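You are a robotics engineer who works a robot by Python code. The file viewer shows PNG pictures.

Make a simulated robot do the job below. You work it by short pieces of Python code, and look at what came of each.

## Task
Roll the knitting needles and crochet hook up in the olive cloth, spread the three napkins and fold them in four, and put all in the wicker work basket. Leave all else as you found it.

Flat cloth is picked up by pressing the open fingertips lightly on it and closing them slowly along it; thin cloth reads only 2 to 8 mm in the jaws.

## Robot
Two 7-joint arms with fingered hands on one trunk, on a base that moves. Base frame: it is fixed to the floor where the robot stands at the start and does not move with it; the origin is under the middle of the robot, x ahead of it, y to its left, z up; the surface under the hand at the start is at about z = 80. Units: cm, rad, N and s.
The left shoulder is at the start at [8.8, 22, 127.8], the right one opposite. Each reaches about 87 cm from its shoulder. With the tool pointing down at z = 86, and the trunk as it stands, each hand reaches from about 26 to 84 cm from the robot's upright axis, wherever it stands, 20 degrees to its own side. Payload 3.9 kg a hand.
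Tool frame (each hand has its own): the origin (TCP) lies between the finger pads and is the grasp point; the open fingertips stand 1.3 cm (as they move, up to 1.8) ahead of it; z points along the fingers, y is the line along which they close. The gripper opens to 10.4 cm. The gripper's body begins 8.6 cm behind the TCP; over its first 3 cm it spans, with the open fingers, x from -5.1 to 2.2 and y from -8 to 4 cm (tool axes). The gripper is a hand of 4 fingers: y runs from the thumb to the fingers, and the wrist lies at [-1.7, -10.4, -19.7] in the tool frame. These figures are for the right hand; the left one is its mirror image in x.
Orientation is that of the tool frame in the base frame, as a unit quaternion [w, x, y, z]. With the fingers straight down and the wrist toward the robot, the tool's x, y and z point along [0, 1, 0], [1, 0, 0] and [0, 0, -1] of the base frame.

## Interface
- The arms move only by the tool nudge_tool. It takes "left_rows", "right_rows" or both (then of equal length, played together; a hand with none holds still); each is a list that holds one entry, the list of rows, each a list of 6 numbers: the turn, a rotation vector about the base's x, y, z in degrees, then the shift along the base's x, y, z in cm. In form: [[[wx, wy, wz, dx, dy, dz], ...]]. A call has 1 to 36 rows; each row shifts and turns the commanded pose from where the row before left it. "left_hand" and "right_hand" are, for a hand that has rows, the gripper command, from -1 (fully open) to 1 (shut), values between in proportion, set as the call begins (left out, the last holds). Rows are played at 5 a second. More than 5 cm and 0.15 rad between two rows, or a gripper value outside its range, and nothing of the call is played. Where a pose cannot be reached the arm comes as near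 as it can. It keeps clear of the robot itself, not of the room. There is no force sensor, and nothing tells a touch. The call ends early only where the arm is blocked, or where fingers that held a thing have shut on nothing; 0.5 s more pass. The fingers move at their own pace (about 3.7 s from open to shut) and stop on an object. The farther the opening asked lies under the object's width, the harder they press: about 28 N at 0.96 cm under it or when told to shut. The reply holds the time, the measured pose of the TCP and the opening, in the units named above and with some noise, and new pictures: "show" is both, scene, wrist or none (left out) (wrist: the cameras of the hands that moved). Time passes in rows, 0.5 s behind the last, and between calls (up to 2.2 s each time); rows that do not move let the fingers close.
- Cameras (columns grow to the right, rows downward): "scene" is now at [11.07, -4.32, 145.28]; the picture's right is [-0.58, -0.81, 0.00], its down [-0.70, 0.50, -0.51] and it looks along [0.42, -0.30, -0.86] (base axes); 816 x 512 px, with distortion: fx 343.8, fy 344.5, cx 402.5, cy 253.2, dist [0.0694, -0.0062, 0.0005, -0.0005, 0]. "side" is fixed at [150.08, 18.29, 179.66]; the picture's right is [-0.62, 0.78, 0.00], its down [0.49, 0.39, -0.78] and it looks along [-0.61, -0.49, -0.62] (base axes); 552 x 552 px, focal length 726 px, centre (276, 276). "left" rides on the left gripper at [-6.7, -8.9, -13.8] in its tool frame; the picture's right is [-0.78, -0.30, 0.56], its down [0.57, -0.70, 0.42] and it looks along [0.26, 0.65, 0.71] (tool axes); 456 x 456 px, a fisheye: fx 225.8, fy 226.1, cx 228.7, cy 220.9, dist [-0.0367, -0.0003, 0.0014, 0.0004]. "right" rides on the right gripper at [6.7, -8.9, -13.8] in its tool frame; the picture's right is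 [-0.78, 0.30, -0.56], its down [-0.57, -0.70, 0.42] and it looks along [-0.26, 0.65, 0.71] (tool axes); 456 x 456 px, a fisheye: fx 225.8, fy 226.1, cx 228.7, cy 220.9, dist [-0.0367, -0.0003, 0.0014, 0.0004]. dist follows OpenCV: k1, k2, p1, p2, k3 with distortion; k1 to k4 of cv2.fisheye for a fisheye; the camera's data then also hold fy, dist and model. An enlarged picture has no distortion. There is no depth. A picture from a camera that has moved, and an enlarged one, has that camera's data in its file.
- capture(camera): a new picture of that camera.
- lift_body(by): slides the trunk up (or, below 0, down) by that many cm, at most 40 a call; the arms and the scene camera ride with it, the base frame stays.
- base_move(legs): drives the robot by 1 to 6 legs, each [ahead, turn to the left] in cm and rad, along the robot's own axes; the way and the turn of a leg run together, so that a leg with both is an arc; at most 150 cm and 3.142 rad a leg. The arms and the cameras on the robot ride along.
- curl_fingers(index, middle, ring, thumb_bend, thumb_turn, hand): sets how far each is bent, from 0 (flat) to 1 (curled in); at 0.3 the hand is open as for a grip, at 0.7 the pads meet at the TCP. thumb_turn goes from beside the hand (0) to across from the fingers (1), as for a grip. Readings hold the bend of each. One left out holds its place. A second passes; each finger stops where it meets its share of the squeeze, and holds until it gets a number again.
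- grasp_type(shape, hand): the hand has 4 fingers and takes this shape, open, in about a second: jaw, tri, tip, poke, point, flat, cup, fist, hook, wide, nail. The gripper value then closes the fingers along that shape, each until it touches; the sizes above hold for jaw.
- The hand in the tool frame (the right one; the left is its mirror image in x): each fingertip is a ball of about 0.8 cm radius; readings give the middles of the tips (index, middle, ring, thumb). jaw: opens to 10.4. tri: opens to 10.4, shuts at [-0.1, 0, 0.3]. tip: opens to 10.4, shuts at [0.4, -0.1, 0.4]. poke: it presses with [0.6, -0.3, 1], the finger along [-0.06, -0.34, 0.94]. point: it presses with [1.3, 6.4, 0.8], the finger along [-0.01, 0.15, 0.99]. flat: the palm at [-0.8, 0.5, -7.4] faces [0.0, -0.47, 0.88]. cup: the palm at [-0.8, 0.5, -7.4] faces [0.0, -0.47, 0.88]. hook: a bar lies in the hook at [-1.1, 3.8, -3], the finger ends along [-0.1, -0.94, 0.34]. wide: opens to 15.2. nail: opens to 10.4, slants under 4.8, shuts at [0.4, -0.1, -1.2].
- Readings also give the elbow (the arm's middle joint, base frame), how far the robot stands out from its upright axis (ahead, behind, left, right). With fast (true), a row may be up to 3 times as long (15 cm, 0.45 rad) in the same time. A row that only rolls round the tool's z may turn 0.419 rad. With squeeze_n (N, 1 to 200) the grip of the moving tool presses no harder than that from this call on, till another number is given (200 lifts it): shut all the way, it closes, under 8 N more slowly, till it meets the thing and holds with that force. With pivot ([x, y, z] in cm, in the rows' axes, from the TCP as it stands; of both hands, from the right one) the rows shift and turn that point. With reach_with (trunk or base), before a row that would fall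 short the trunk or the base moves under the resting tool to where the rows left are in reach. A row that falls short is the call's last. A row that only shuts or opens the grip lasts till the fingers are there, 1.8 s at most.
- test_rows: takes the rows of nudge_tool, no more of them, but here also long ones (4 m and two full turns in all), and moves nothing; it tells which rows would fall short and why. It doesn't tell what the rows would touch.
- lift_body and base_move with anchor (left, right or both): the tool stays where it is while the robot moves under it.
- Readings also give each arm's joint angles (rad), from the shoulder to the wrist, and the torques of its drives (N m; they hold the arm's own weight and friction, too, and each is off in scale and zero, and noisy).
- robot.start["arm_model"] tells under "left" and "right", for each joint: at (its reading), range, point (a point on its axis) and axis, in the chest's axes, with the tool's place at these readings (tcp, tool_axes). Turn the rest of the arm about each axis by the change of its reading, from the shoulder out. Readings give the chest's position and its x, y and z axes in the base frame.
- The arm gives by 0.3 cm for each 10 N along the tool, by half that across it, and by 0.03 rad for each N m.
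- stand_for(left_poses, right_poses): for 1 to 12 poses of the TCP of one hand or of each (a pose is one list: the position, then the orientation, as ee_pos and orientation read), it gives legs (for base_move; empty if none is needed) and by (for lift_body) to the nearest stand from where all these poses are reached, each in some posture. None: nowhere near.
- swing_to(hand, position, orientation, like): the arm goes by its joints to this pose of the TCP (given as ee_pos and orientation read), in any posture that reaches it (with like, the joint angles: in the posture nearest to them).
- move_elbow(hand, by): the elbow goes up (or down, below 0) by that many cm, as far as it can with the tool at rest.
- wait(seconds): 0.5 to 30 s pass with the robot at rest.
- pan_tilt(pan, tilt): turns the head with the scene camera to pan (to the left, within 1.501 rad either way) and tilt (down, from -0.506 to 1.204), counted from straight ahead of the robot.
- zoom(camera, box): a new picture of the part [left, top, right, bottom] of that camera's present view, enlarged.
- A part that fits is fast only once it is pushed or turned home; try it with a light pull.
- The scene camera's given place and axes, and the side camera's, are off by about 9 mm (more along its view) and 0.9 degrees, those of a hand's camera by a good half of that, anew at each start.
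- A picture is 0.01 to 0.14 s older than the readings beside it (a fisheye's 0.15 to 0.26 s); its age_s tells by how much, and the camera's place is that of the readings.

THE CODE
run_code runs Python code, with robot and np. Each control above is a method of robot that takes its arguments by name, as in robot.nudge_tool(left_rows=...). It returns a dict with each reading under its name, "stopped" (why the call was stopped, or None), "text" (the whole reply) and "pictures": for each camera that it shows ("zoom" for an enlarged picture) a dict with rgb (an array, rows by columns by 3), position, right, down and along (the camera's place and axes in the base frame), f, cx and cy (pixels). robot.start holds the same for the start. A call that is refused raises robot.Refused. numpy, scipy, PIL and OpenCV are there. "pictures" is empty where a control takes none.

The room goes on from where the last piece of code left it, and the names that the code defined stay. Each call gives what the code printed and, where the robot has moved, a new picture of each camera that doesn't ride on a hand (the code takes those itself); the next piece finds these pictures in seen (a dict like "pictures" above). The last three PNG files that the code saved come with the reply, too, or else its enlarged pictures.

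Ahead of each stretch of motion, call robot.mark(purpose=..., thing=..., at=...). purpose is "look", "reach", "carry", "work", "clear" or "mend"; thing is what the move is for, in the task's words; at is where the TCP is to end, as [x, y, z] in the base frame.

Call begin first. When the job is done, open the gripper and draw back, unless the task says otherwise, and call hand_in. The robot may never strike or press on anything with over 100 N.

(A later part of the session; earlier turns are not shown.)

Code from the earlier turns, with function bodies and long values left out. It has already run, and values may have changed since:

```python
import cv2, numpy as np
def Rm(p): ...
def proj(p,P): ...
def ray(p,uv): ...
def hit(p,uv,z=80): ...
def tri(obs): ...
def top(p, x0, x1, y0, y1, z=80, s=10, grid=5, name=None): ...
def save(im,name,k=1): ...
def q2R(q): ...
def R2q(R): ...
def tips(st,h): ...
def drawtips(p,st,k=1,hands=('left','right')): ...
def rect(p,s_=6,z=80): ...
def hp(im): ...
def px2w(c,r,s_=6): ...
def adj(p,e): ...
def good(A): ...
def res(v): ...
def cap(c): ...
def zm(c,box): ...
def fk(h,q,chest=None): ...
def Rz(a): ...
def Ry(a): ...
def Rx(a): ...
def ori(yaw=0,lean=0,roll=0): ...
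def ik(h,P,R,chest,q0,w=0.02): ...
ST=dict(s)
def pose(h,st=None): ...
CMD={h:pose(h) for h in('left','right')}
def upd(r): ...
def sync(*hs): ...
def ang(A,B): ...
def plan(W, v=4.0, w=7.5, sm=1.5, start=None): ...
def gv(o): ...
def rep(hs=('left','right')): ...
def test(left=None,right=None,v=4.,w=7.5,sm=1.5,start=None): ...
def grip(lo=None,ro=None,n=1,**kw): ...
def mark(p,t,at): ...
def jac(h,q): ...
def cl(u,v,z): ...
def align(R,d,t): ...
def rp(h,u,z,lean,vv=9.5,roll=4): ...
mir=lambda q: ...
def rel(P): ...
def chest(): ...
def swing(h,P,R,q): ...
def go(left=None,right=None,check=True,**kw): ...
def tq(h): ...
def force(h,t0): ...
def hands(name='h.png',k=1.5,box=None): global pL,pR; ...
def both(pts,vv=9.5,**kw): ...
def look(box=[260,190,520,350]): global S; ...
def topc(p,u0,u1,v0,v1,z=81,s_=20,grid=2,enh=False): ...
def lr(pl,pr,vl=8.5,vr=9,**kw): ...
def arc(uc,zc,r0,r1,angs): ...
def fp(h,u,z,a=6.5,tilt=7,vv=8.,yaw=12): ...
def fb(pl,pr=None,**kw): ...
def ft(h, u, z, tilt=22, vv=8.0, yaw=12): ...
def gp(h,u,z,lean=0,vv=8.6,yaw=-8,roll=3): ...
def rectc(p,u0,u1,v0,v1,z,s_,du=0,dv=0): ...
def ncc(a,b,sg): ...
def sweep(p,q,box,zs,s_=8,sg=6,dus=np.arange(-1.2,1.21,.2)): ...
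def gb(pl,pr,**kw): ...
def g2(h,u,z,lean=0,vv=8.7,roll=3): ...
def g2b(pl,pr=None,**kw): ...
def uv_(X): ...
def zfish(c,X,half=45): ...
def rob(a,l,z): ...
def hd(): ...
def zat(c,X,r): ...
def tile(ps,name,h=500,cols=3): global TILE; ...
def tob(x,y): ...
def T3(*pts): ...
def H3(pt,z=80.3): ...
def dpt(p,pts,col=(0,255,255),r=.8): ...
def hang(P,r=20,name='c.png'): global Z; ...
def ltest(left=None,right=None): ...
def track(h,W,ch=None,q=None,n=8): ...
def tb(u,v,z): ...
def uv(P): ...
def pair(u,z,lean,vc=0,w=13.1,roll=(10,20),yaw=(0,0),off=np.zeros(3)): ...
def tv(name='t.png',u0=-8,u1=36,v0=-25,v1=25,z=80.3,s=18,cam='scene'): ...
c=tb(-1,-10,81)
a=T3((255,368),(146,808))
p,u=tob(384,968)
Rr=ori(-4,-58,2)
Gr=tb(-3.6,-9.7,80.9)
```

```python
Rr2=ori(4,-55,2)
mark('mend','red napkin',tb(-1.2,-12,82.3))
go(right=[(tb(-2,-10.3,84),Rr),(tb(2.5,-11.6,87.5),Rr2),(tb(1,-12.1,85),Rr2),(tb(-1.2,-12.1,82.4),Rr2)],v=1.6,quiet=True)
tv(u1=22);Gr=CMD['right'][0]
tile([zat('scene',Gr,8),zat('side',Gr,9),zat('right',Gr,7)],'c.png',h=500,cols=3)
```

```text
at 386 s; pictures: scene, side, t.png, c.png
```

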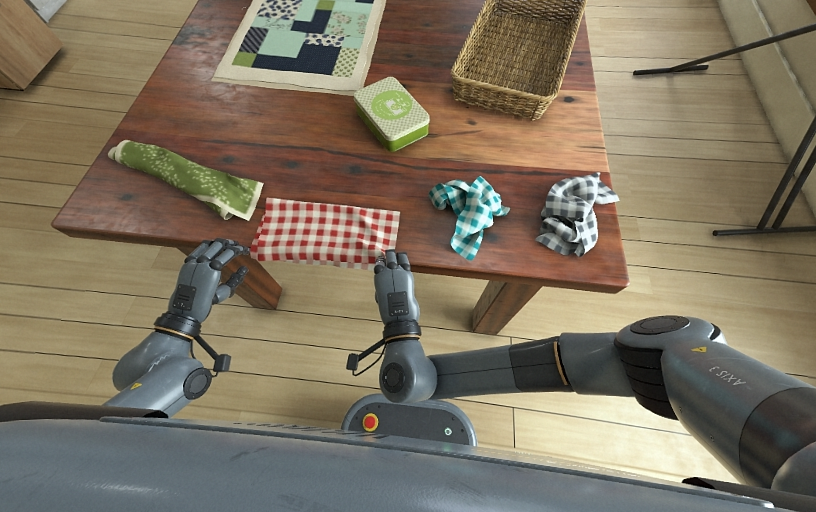

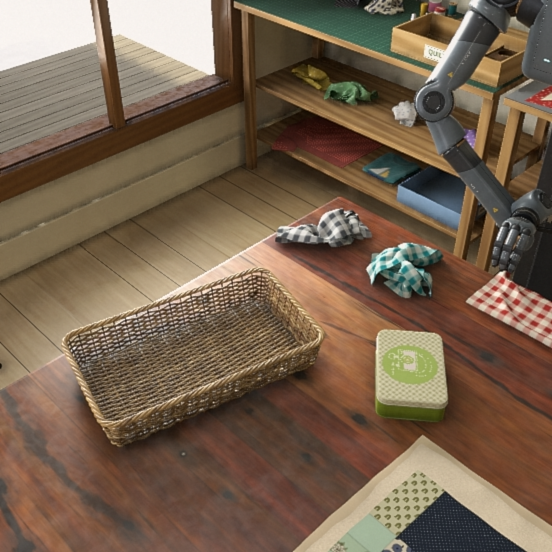

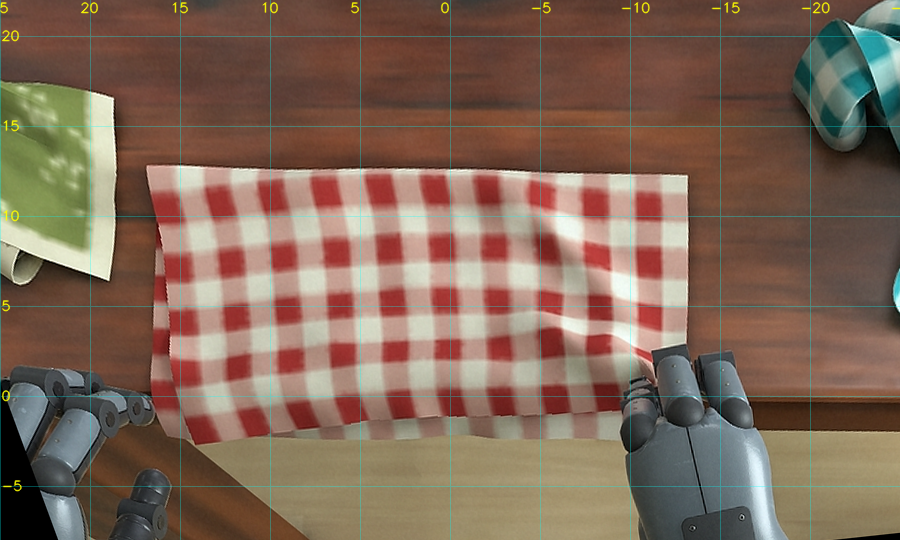

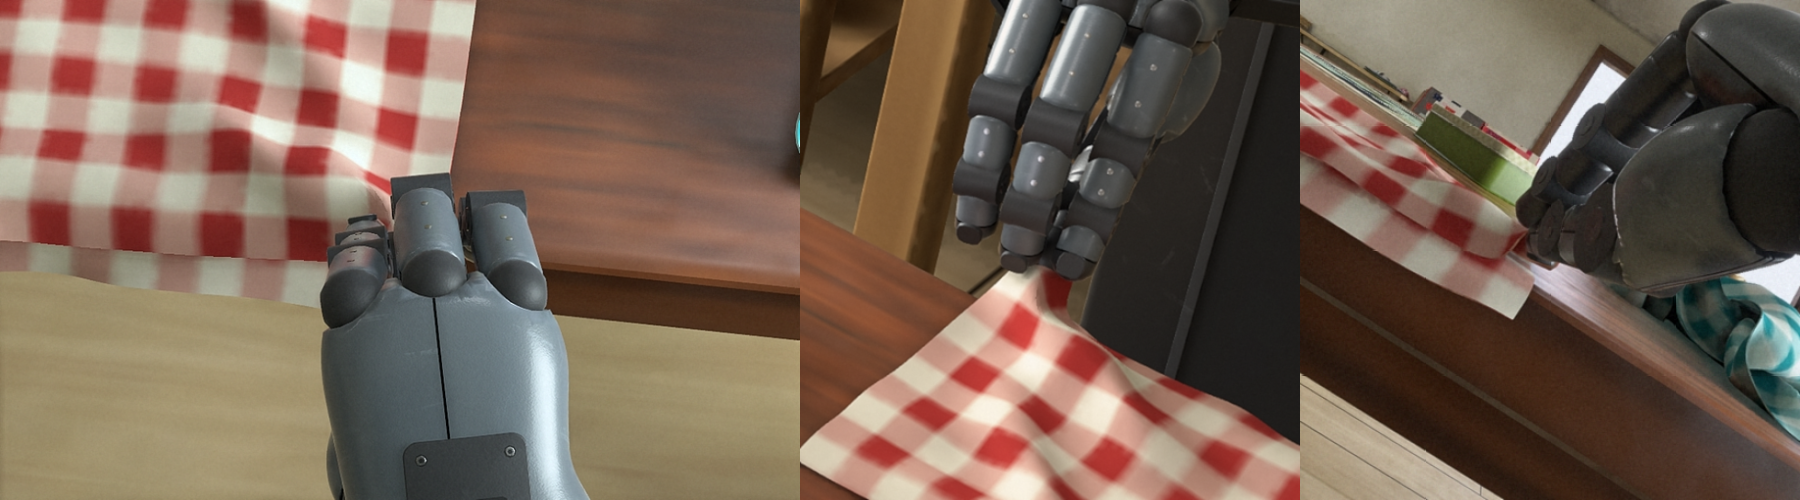

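```python
mark('clear','red napkin',tb(-5,-12,84))
go(right=[(tb(-1.7,-11.7,82.5),Rr2)],v=.4,ro=2.6,quiet=True,post=1)
Rf=ori(83.4,0,4);Gr=tb(5.1,-9.9,81.4)
mark('reach','red napkin',Gr)
go(right=[(tb(-5.3,-12,83.3),Rr2),(tb(-4,-12,88),ori(25,-38,3)),(tb(3,-10.5,88),ori(62,-12,4)),(Gr+[0,0,3.2],Rf)],v=[1.5,3,3,2.5],ro=4.2)
im=tv(u1=22);pt=tips(ST,'right')-[0,0,3.9]
tile([dpt(zat('scene',Gr,8),pt),dpt(zat('side',Gr,9),pt),dpt(zat('right',Gr,9),pt)],'c.png',h=500,cols=3)
```

```text
right [ 29.29 -18.47  84.62] err [ 0.06 -0.05  0.02] 0.2 gap 4.11 lowtip 83.35 q [ 1.39  0.48 -1.98  1.25 -0.5   0.46  1.86] elb [ 14.22 -52.59 123.01]
at 391 s; pictures: scene, side, t.png, c.png
```

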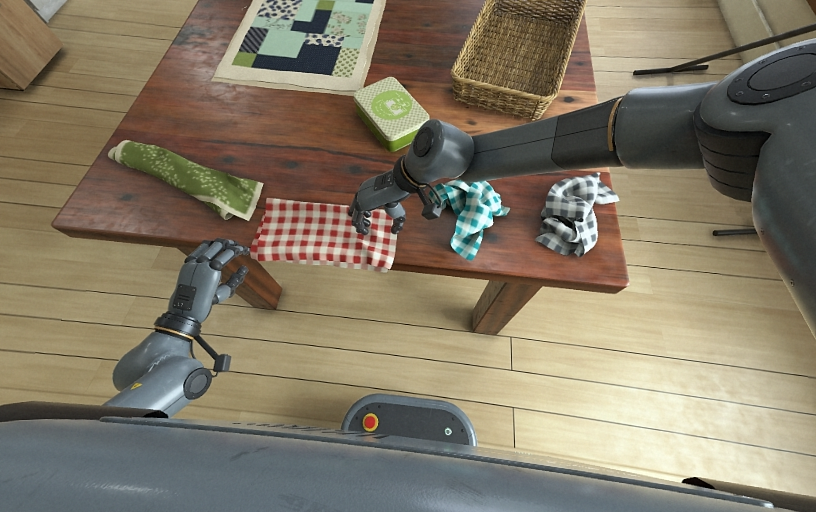

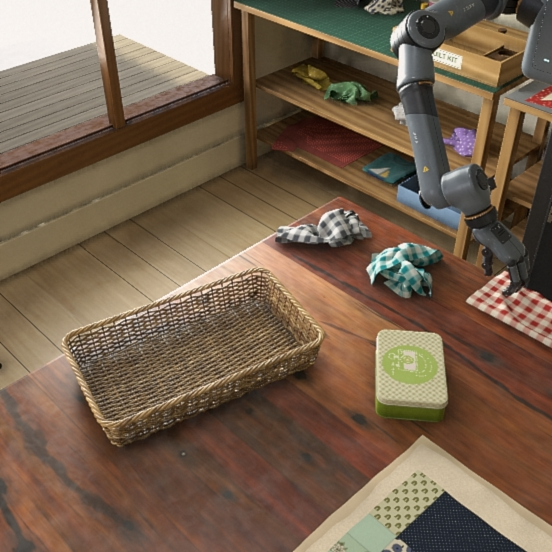

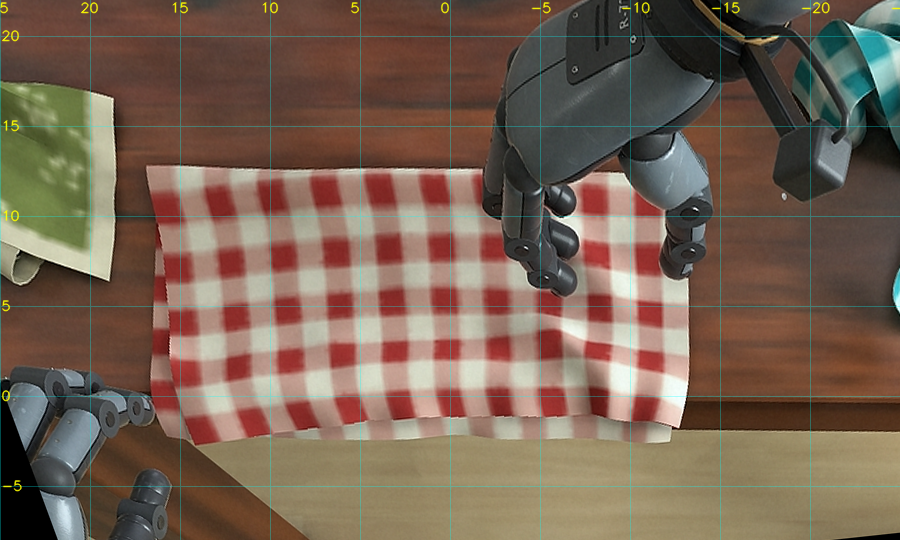

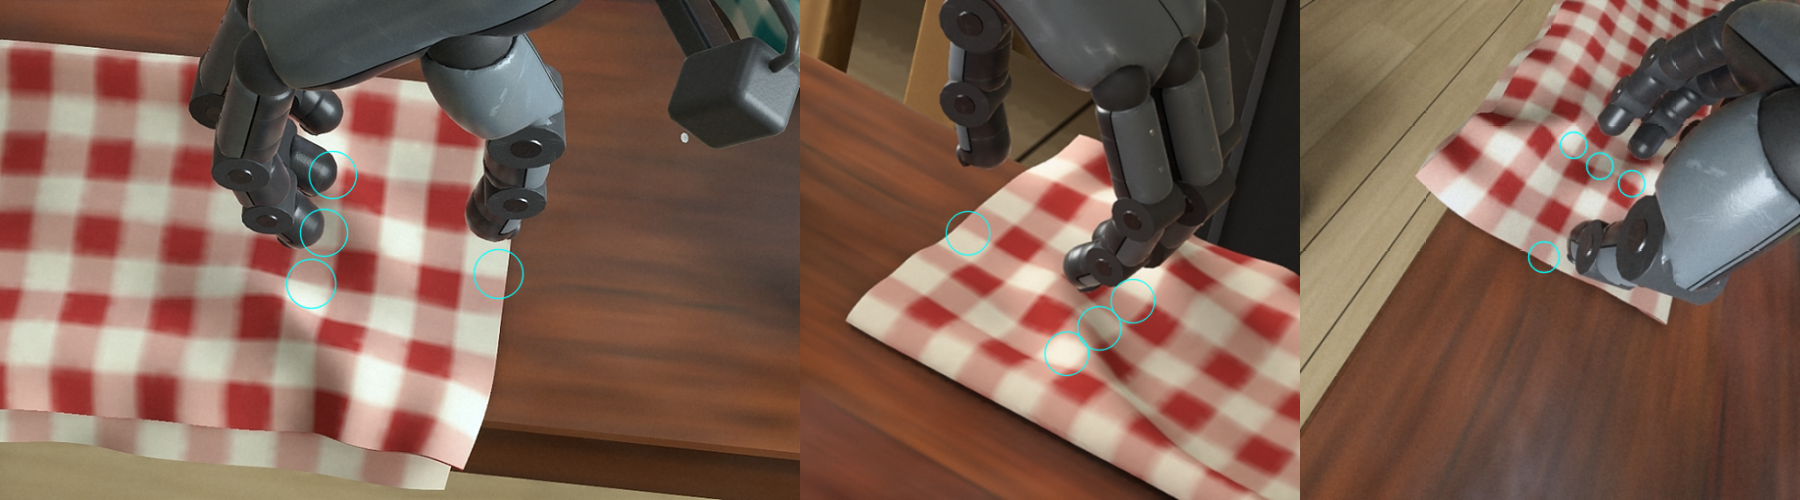

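```python
Gr=tb(4.8,-9.1,81.3)
go(right=[(Gr+[0,0,1],Rf),(Gr,Rf)],v=[1.2,.6])
Z1=[zat('right',Gr,7),zat('side',Gr,8)]
grip(ro=0,n=13,squeeze_n=7)
print(np.array(ST['right_fingertips']))
tile(Z1+[zat('scene',Gr,8),zat('side',Gr,8),zat('right',Gr,7)],'c.png',h=500,cols=3)
```

```text
right [ 29.05 -17.52  81.61] err [0.03 0.07 0.31] 0.2 gap 4.23 lowtip 80.39 q [ 1.32  0.41 -1.98  1.16 -0.49  0.45  1.81] elb [ 13.92 -51.3  120.41]
right [ 29.12 -17.62  81.68] err [ 0.1  -0.03  0.38] 0.3 gap 0.0 lowtip 80.42 q [ 1.33  0.41 -1.98  1.16 -0.49  0.45  1.82] elb [ 14.02 -51.3  120.6 ]
[[ 0.7   0.37  0.31]
 [-1.11  0.56  0.38]
 [-2.84  0.05  0.19]
 [-0.02 -1.15  0.37]]
at 398 s; pictures: scene, side, c.png
```

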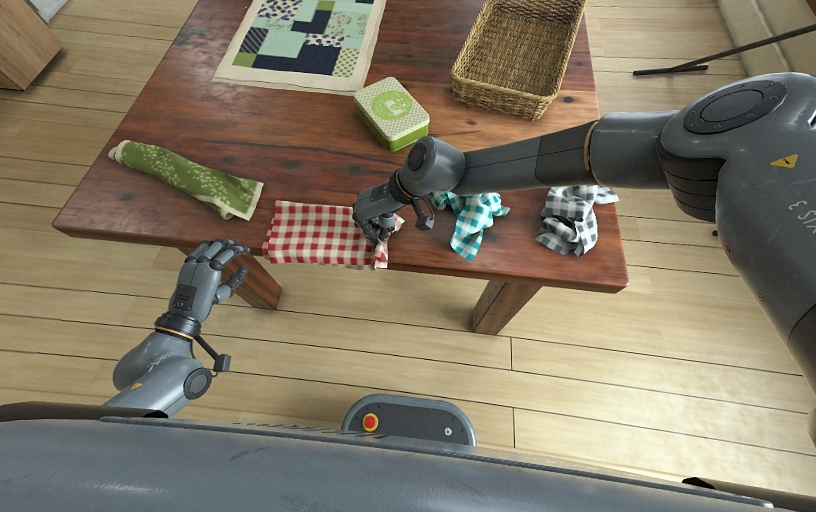

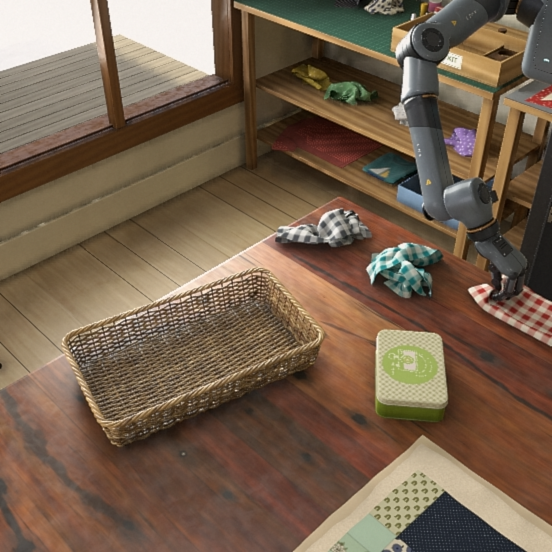

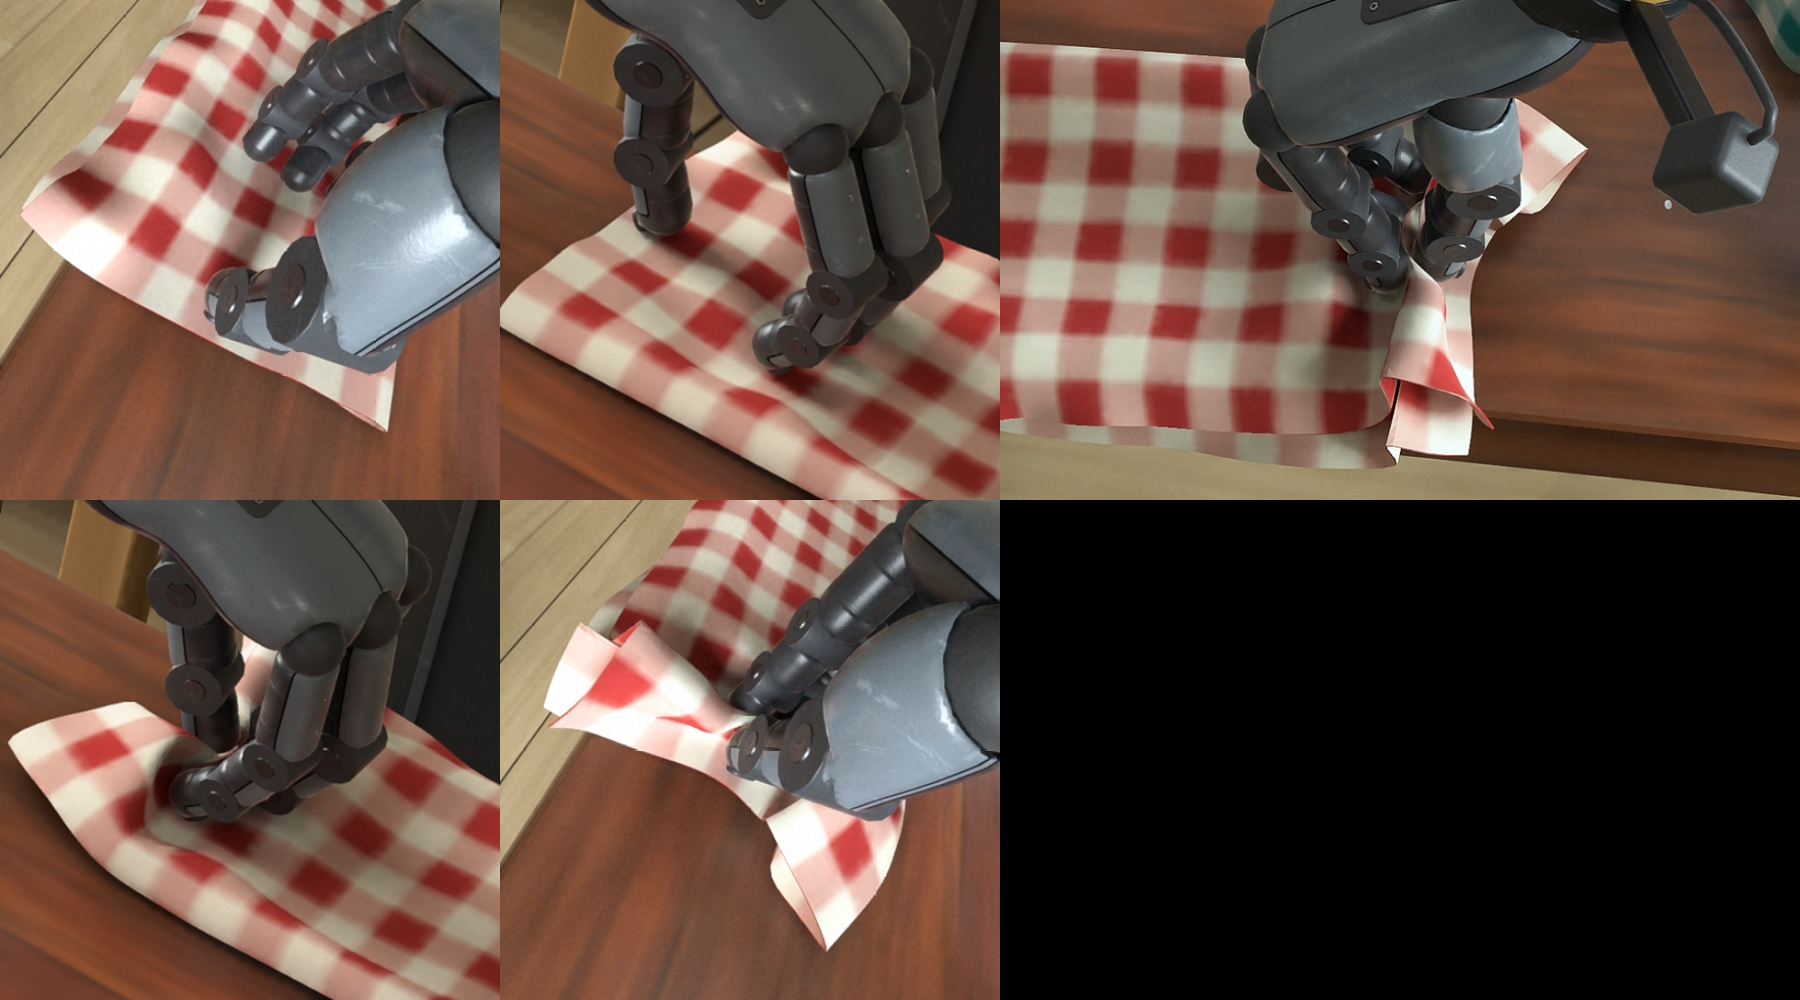

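```python
mark('work','red napkin',tb(4.8,9,83))
go(right=[(tb(4.8,-8.5,84.5),Rf),(tb(4.8,-5,88.2),ori(83.4,5,3)),(tb(4.8,0,89.8),ori(83.4,10,2))],v=2,ro=0,squeeze_n=12,pre=1)
im=tv(u1=22);Gr=CMD['right'][0]-[0,0,4]
tile([zat('scene',Gr,11),zat('left',Gr,12),zat('right',Gr,10)],'c.png',h=500,cols=3)
```

```text
right [30.04 -8.58 89.8 ] err [-0.03 -0.03  0.  ] 0.6 gap 0.0 lowtip 88.34 q [ 1.69  0.12 -2.12  1.03 -0.44  0.57  2.2 ] elb [ 15.22 -40.51 128.4 ]
at 400 s; pictures: scene, side, t.png, c.png
```

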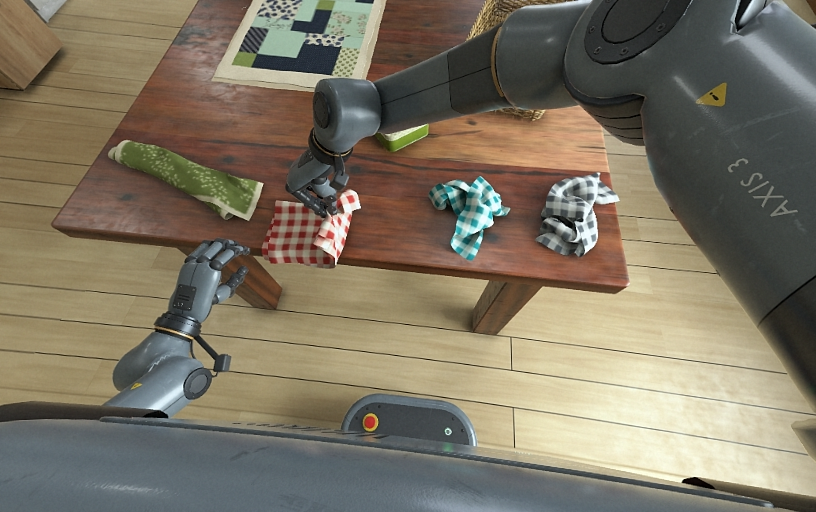

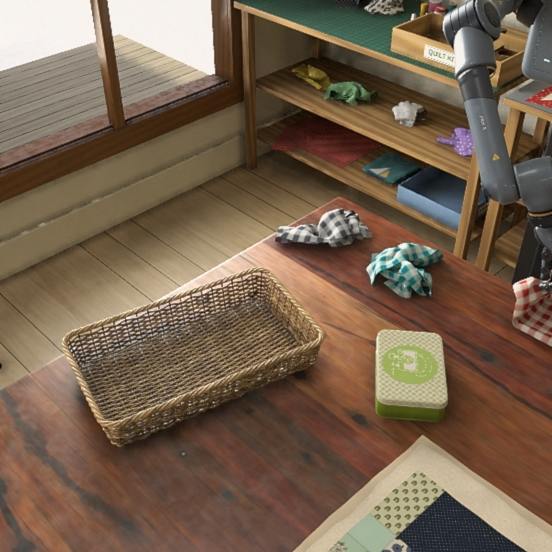

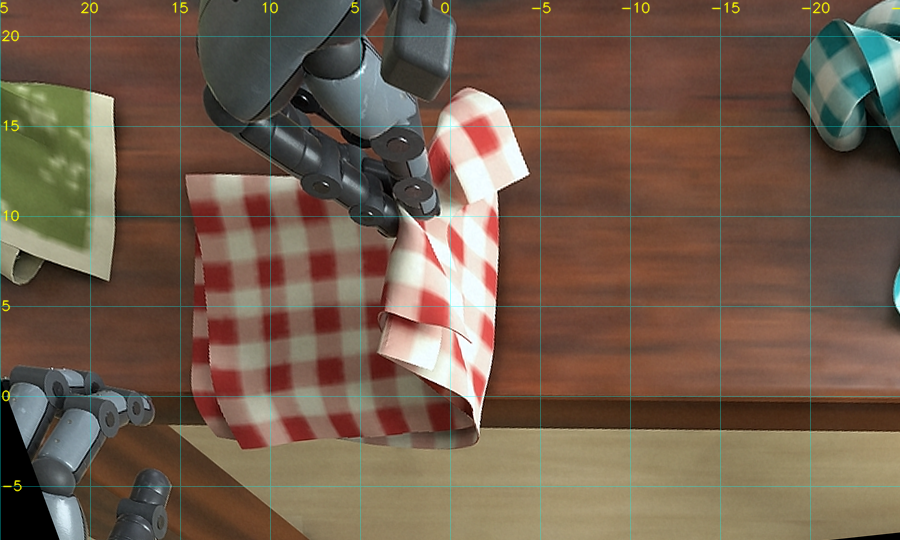

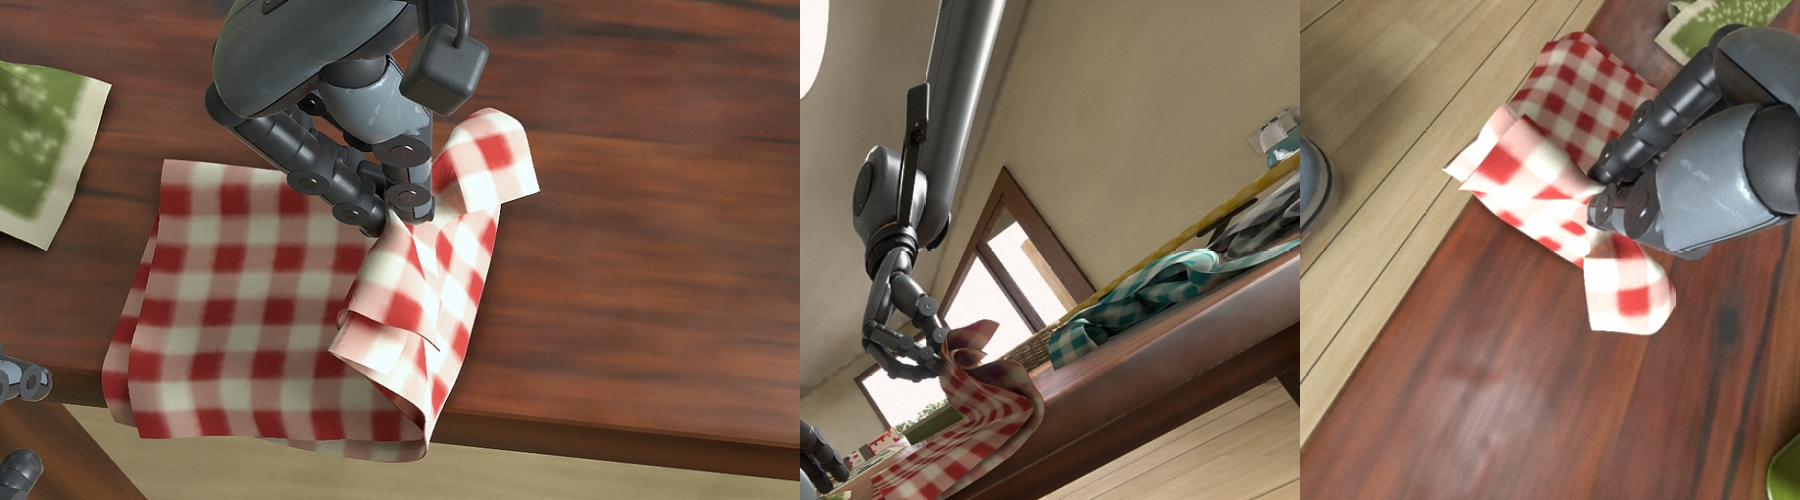

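```python
Re=ori(83.4,8,3)
go(right=[(tb(4.8,5,88.3),ori(83.4,10,2)),(tb(4.8,8.6,85.3),Re),(tb(4.8,9.8,83.4),Re)],v=1.8)
Gr=CMD['right'][0]-[0,0,1]
Z1=[zat('scene',Gr,10),zat('left',Gr,8),zat('right',Gr,9)]
mark('clear','red napkin',tb(4.8,12,84))
grip(ro=5,n=6)
tile(Z1+[zat('scene',Gr,10),zat('left',Gr,8),zat('right',Gr,9)],'c.png',h=500,cols=3)
```

```text
right hand would fall short: row 7, 8, 9 (row 7: the arm would meet the robot's body; short by 1.6 cm and 0.017 rad; the last pose is in reach with the trunk moved by -10.0 cm; with reach_with the robot looks for a place from which the rows are in reach)
right fingertips at the last pose, as now bent (base frame): [[30.5, 1.5, 82.8], [32.3, 1.5, 82.7], [34.1, 0.8, 83.1], [31.1, 0.0, 83.1]]
Traceback (most recent call last):
  File "code138", line 2, in <module>
    go(right=[(tb(4.8,5,88.3),ori(83.4,10,2)),(tb(4.8,8.6,85.3),Re),(tb(4.8,9.8,83.4),Re)],v=1.8)
    ~~^^^^^^^^^^^^^^^^^^^^^^^^^^^^^^^^^^^^^^^^^^^^^^^^^^^^^^^^^^^^^^^^^^^^^^^^^^^^^^^^^^^^^^^^^^^
  File "code31", line 10, in go
    if 'fall short' in t: print(t[:700]);raise RuntimeError('would fall short')
                                         ^^^^^^^^^^^^^^^^^^^^^^^^^^^^^^^^^^^^^^
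RuntimeError: would fall short
at 400 s; pictures: scene, side
```

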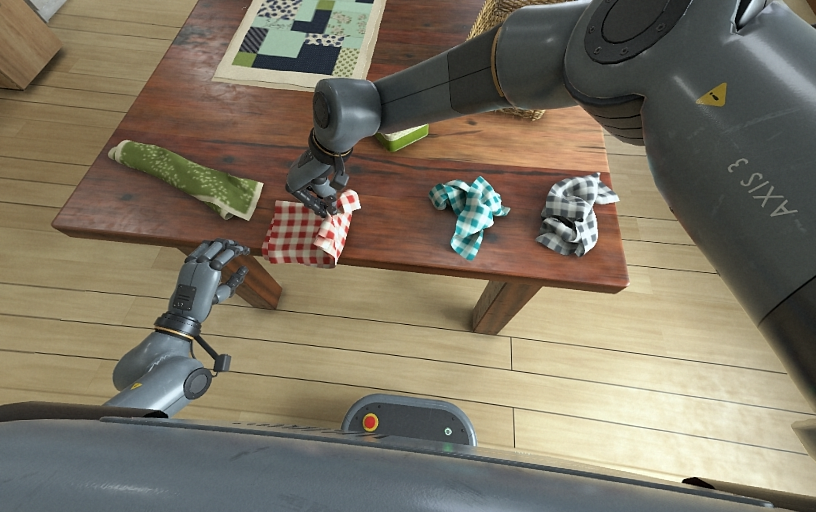

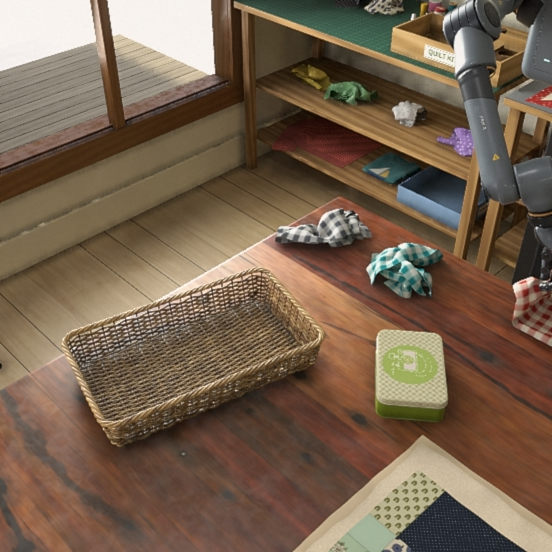

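```python
for l in(0,-8,-15):
    Re=ori(83.4,l,3)
    print(l);ltest(right=[(tb(4.8,5,88.3),Re),(tb(4.8,9.8,83.4),Re),(tb(4.8,13,82.2),Re),(tb(4.8,18,82.2),Re)])
```

```text
0
right hand would fall short: row 2, 3, 4 (row 2: the arm would meet the robot's body; short by 1.3 cm and 0.0 rad; no clear posture reaches the last pose from here; it does with the base 10.0 cm ahead and 0.0 to the left and the trunk moved by -15.0; with reach_with the robot looks for a place from which the rows are in reach)
right fingertips at the last pose, as now bent (base frame): [[31.5, 9.8, 81.7], [33.3, 9.8, 81.6], [35.0, 8.9, 81.9], [32.0, 8.2, 81.8]]
-8
right hand would fall short: row 3, 4 (row 3: the arm would meet the robot's body; short by 3.1 cm and 0.0 rad; the last pose is in reach with the trunk moved by -25.0 cm; with reach_with the robot looks for a place from which the rows are in reach)
right fingertips at the last pose, as now bent (base frame): [[31.5, 9.8, 81.8], [33.3, 9.8, 81.7], [35.0, 9.0, 81.9], [32.0, 8.3, 81.6]]
-15
right hand would fall short: row 3, 4 (row 3: the arm is stretched; short by 2.3 cm and 0.0 rad; the last pose is in reach with the trunk moved by -15.0 cm; with reach_with the robot looks for a place from which the rows are in reach)
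right fingertips at the last pose, as now bent (base frame): [[31.5, 9.9, 81.8], [33.3, 9.9, 81.8], [35.0, 9.0, 81.9], [32.0, 8.3, 81.5]]
at 400 s; pictures: scene, side
```

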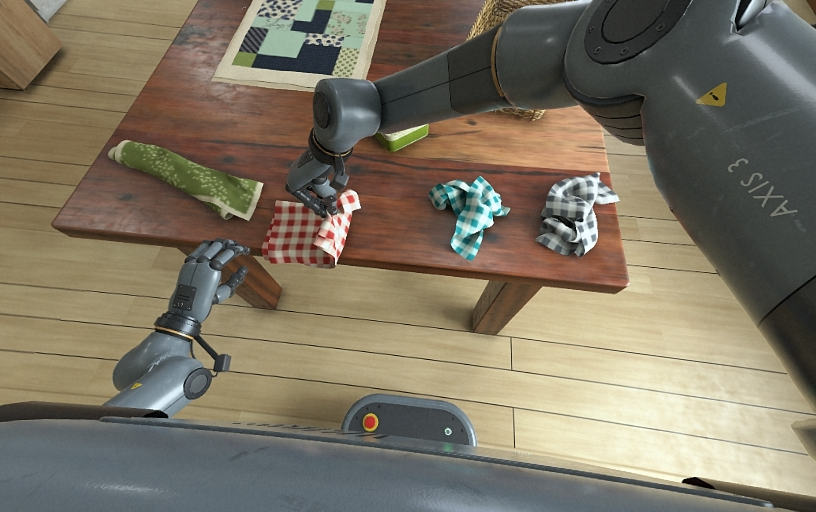

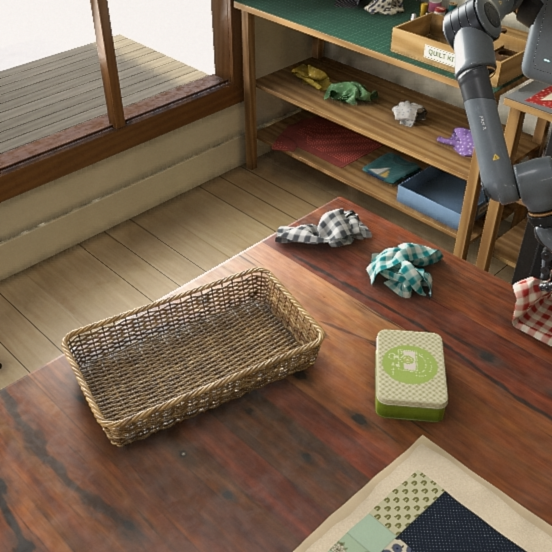

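```python
Re=ori(83.4,-5,-8)
go(right=[(tb(4.8,5,88.3),ori(83.4,2,-3)),(tb(4.8,8.6,85.3),Re),(tb(4.8,9.8,83.3),Re)],v=1.8)
Gr=CMD['right'][0]-[0,0,1]
Z1=[zat('scene',Gr,10),zat('left',Gr,8),zat('right',Gr,9)]
mark('clear','red napkin',tb(4.8,12,84))
grip(ro=5,n=6)
tile(Z1+[zat('scene',Gr,10),zat('left',Gr,8),zat('right',Gr,9)],'c.png',h=500,cols=3)
```

```text
right [31.19  1.18 83.3 ] err [-0. -0.  0.] 0.3 gap 0.0 lowtip 81.98 q [ 1.36 -0.12 -2.    0.7  -0.46  0.32  1.89] elb [ 12.11 -36.61 117.8 ]
right [31.19  1.14 83.31] err [-0.   -0.04  0.01] 0.3 gap 4.89 lowtip 81.95 q [ 1.36 -0.11 -2.    0.7  -0.46  0.32  1.89] elb [ 12.11 -36.61 117.8 ]
at 405 s; pictures: scene, side, c.png
```

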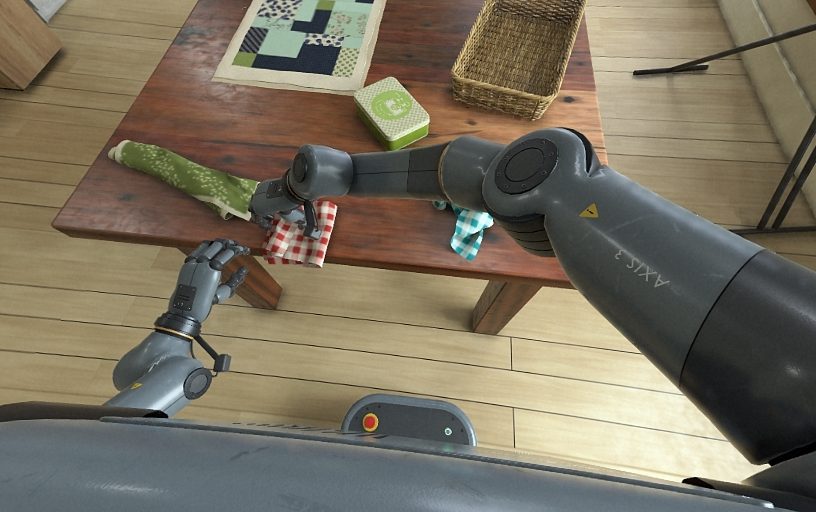

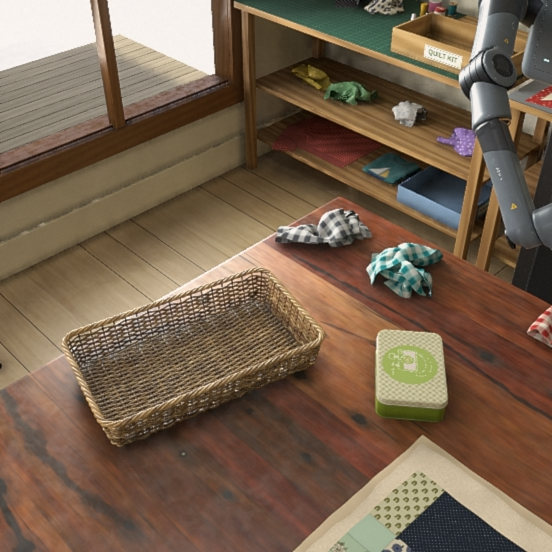

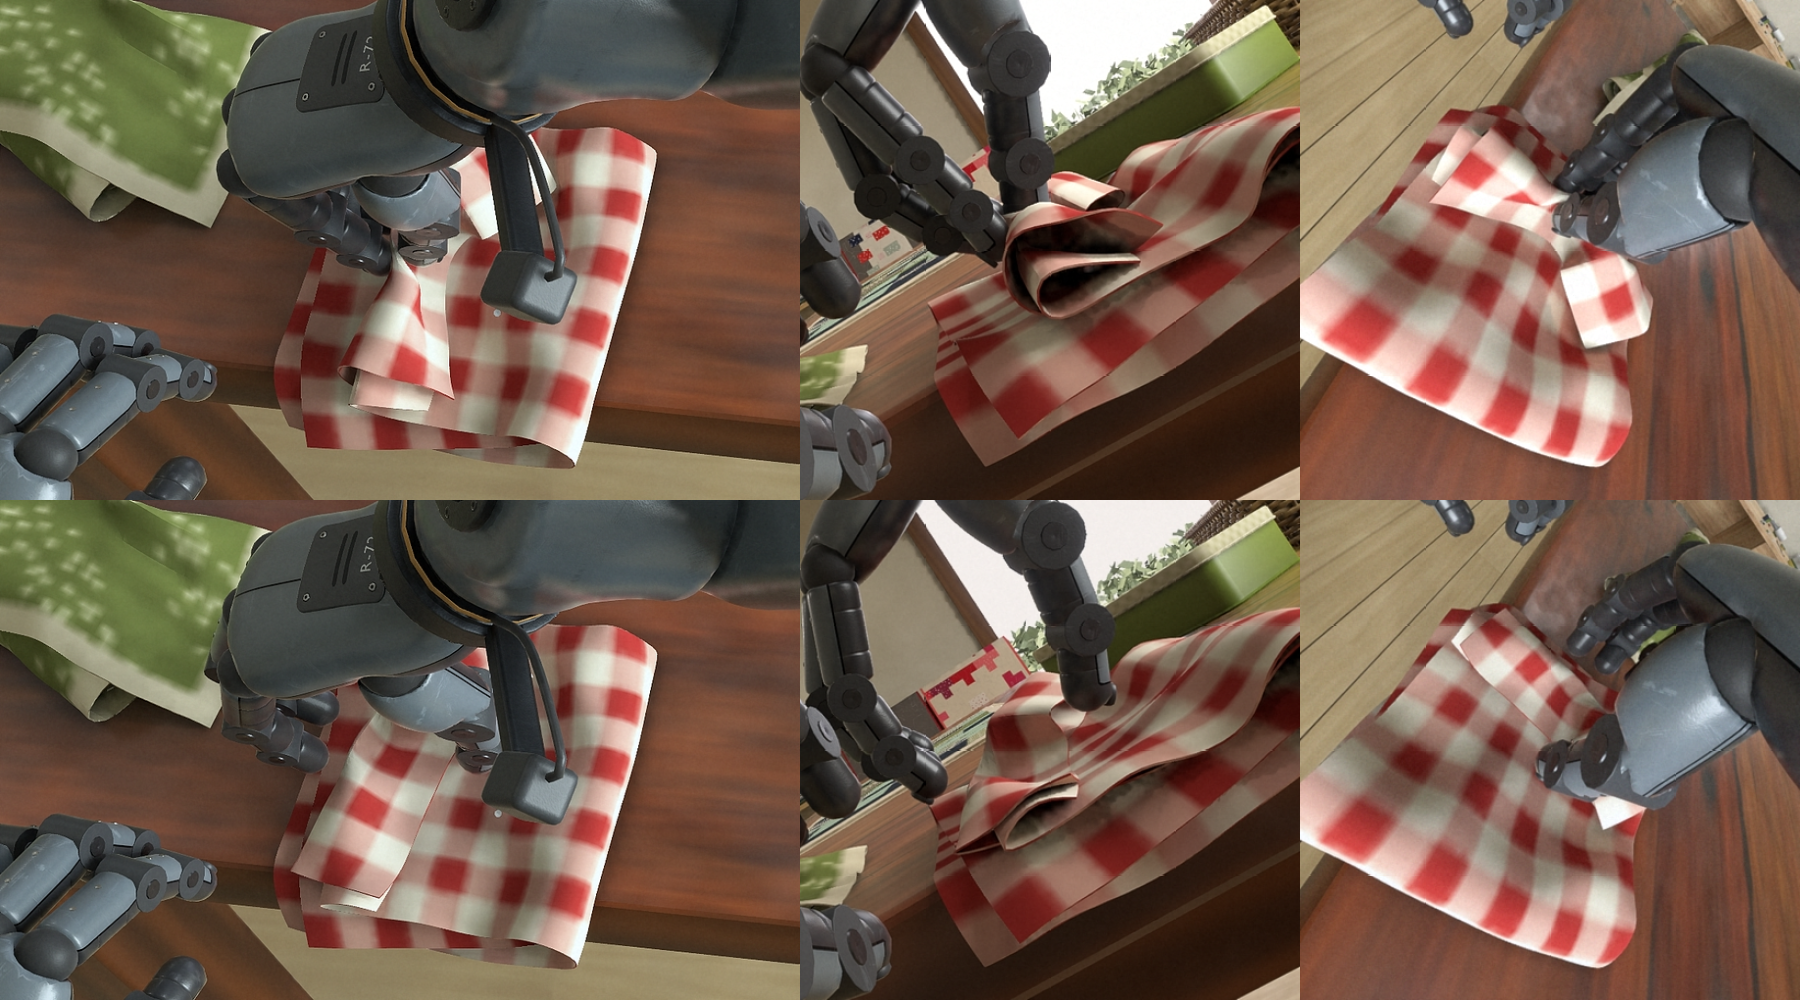

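```python
Rs=ori(83.4,-32,-6)
def tipat(h,i,X,R): return np.array(X)-R@np.array(ST[h+'_fingertips'][i])
th=tips(ST,'right')[3];print(uv(th))
W=[(tipat('right',3,tb(4.8,6.3,82.45),Rs),Rs),(tipat('right',3,tb(4.8,12,82.3),Rs),Rs),(tipat('right',3,tb(4.8,16.0,82.0),Rs),Rs)]
ltest(right=W)
tile([zat('left',th,5),zat('right',th,6)],'c.png',h=600,cols=3)
```

```text
[ 4.86  6.37 82.75]
right hand would fall short: row 3 (row 3: the arm would meet the robot's body; short by 2.9 cm and 0.0 rad; the last pose is in reach with the trunk moved by -15.0 cm; with reach_with the robot looks for a place from which the rows are in reach)
right fingertips at the last pose, as now bent (base frame): [[31.6, 13.1, 85.3], [33.7, 12.8, 85.5], [35.7, 12.3, 86.0], [31.9, 7.3, 81.9]]
at 405 s; pictures: scene, side, c.png
```

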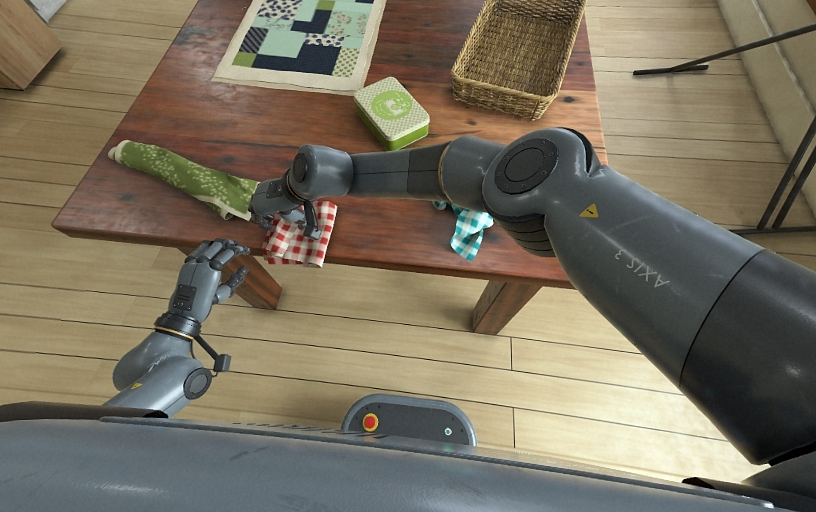

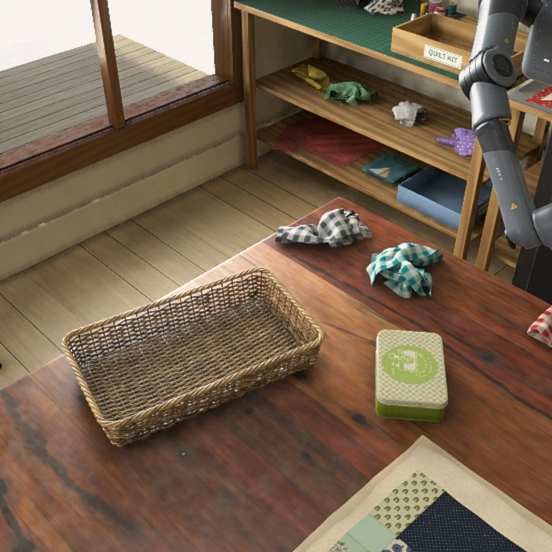

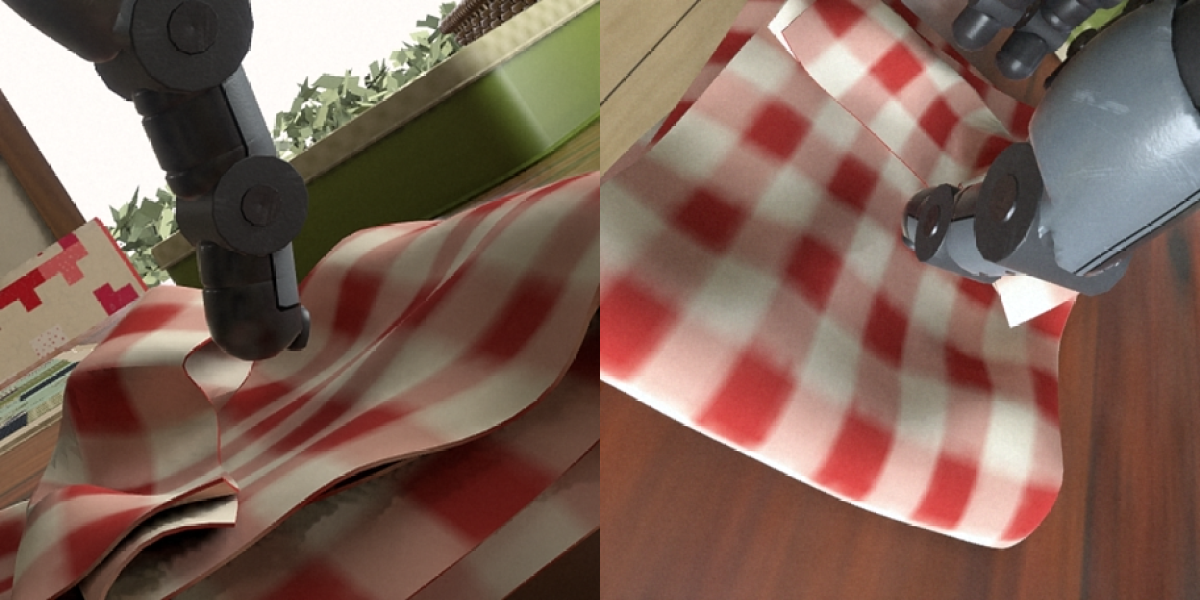

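```python
Rs=ori(64,-30,-6)
W=[(tipat('right',3,tb(4.8,6.2,82.1),ori(76,-18,-6)),ori(76,-18,-6)),(tipat('right',3,tb(4.8,9,82.05),Rs),Rs),(tipat('right',3,tb(4.8,13,82.1),Rs),Rs),(tipat('right',3,tb(4.8,16.0,82.2),Rs),Rs)]
mark('work','red napkin',W[-1][0])
go(right=W,v=1.2,w=6)
th=tb(5,10,82)
tile([zat('scene',th,10),zat('left',th,8),zat('right',th,9)],'c.png',h=500,cols=3)
```

```text
right hand would fall short: row 9, 10, 11, 12, 13 (row 9: the arm would meet the robot's body; short by 0.7 cm and 0.0 rad; the last pose is in reach with the trunk moved by -10.0 cm; with reach_with the robot looks for a place from which the rows are in reach)
right fingertips at the last pose, as now bent (base frame): [[33.6, 13.0, 85.3], [35.4, 12.0, 85.5], [37.2, 10.8, 86.0], [31.9, 7.3, 82.1]]
Traceback (most recent call last):
  File "code142", line 4, in <module>
    go(right=W,v=1.2,w=6)
    ~~^^^^^^^^^^^^^^^^^^^
  File "code31", line 10, in go
    if 'fall short' in t: print(t[:700]);raise RuntimeError('would fall short')
                                         ^^^^^^^^^^^^^^^^^^^^^^^^^^^^^^^^^^^^^^
RuntimeError: would fall short
at 405 s; pictures: scene, side
```

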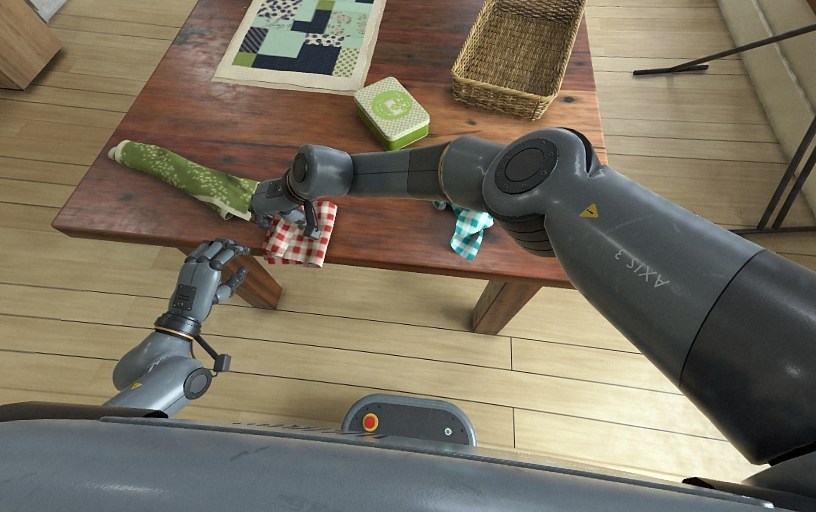

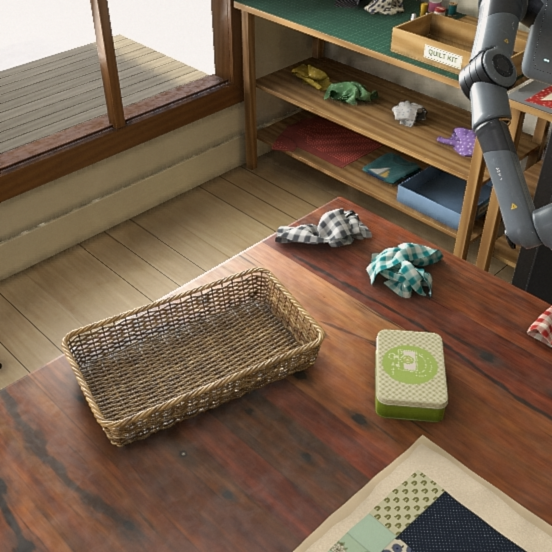

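```python
mark('work','red napkin',W[-1][0])
upd(robot.lift_body(by=-12,anchor='both'));rep();sync('left','right')
Rs=ori(74,-30,-6)
W=[(tipat('right',3,tb(4.8,6.2,82.1),ori(80,-18,-6)),ori(80,-18,-6)),(tipat('right',3,tb(4.8,9,82.05),Rs),Rs),(tipat('right',3,tb(4.8,13,82.1),Rs),Rs),(tipat('right',3,tb(4.8,16.0,82.2),Rs),Rs)]
go(right=W,v=1.2,w=6)
th=tb(5,10,82)
tile([zat('scene',th,10),zat('left',th,8),zat('right',th,9)],'c.png',h=500,cols=3)
```

```text
left [23.15  8.34 83.01] err [ 0.03 -0.04  0.04] 0.2 gap 2.7 lowtip 80.32 q [-0.92  0.83 -0.01  2.29  0.98  0.37 -0.28] elb [-28.59  19.41 103.19]
right [31.19  1.17 83.32] err [-0.   -0.01  0.02] 0.3 gap 4.89 lowtip 81.96 q [ 1.71  0.07 -1.99  1.05 -0.44  0.31  2.13] elb [ 14.9  -38.8  116.79]
right [32.72 10.02 84.05] err [ 0.08 -0.06 -0.08] 0.2 gap 4.89 lowtip 81.33 q [ 1.23 -0.08 -1.55  0.86 -0.52  0.07  1.73] elb [ 11.59 -37.78 103.79]
at 410 s; pictures: scene, side, c.png
```

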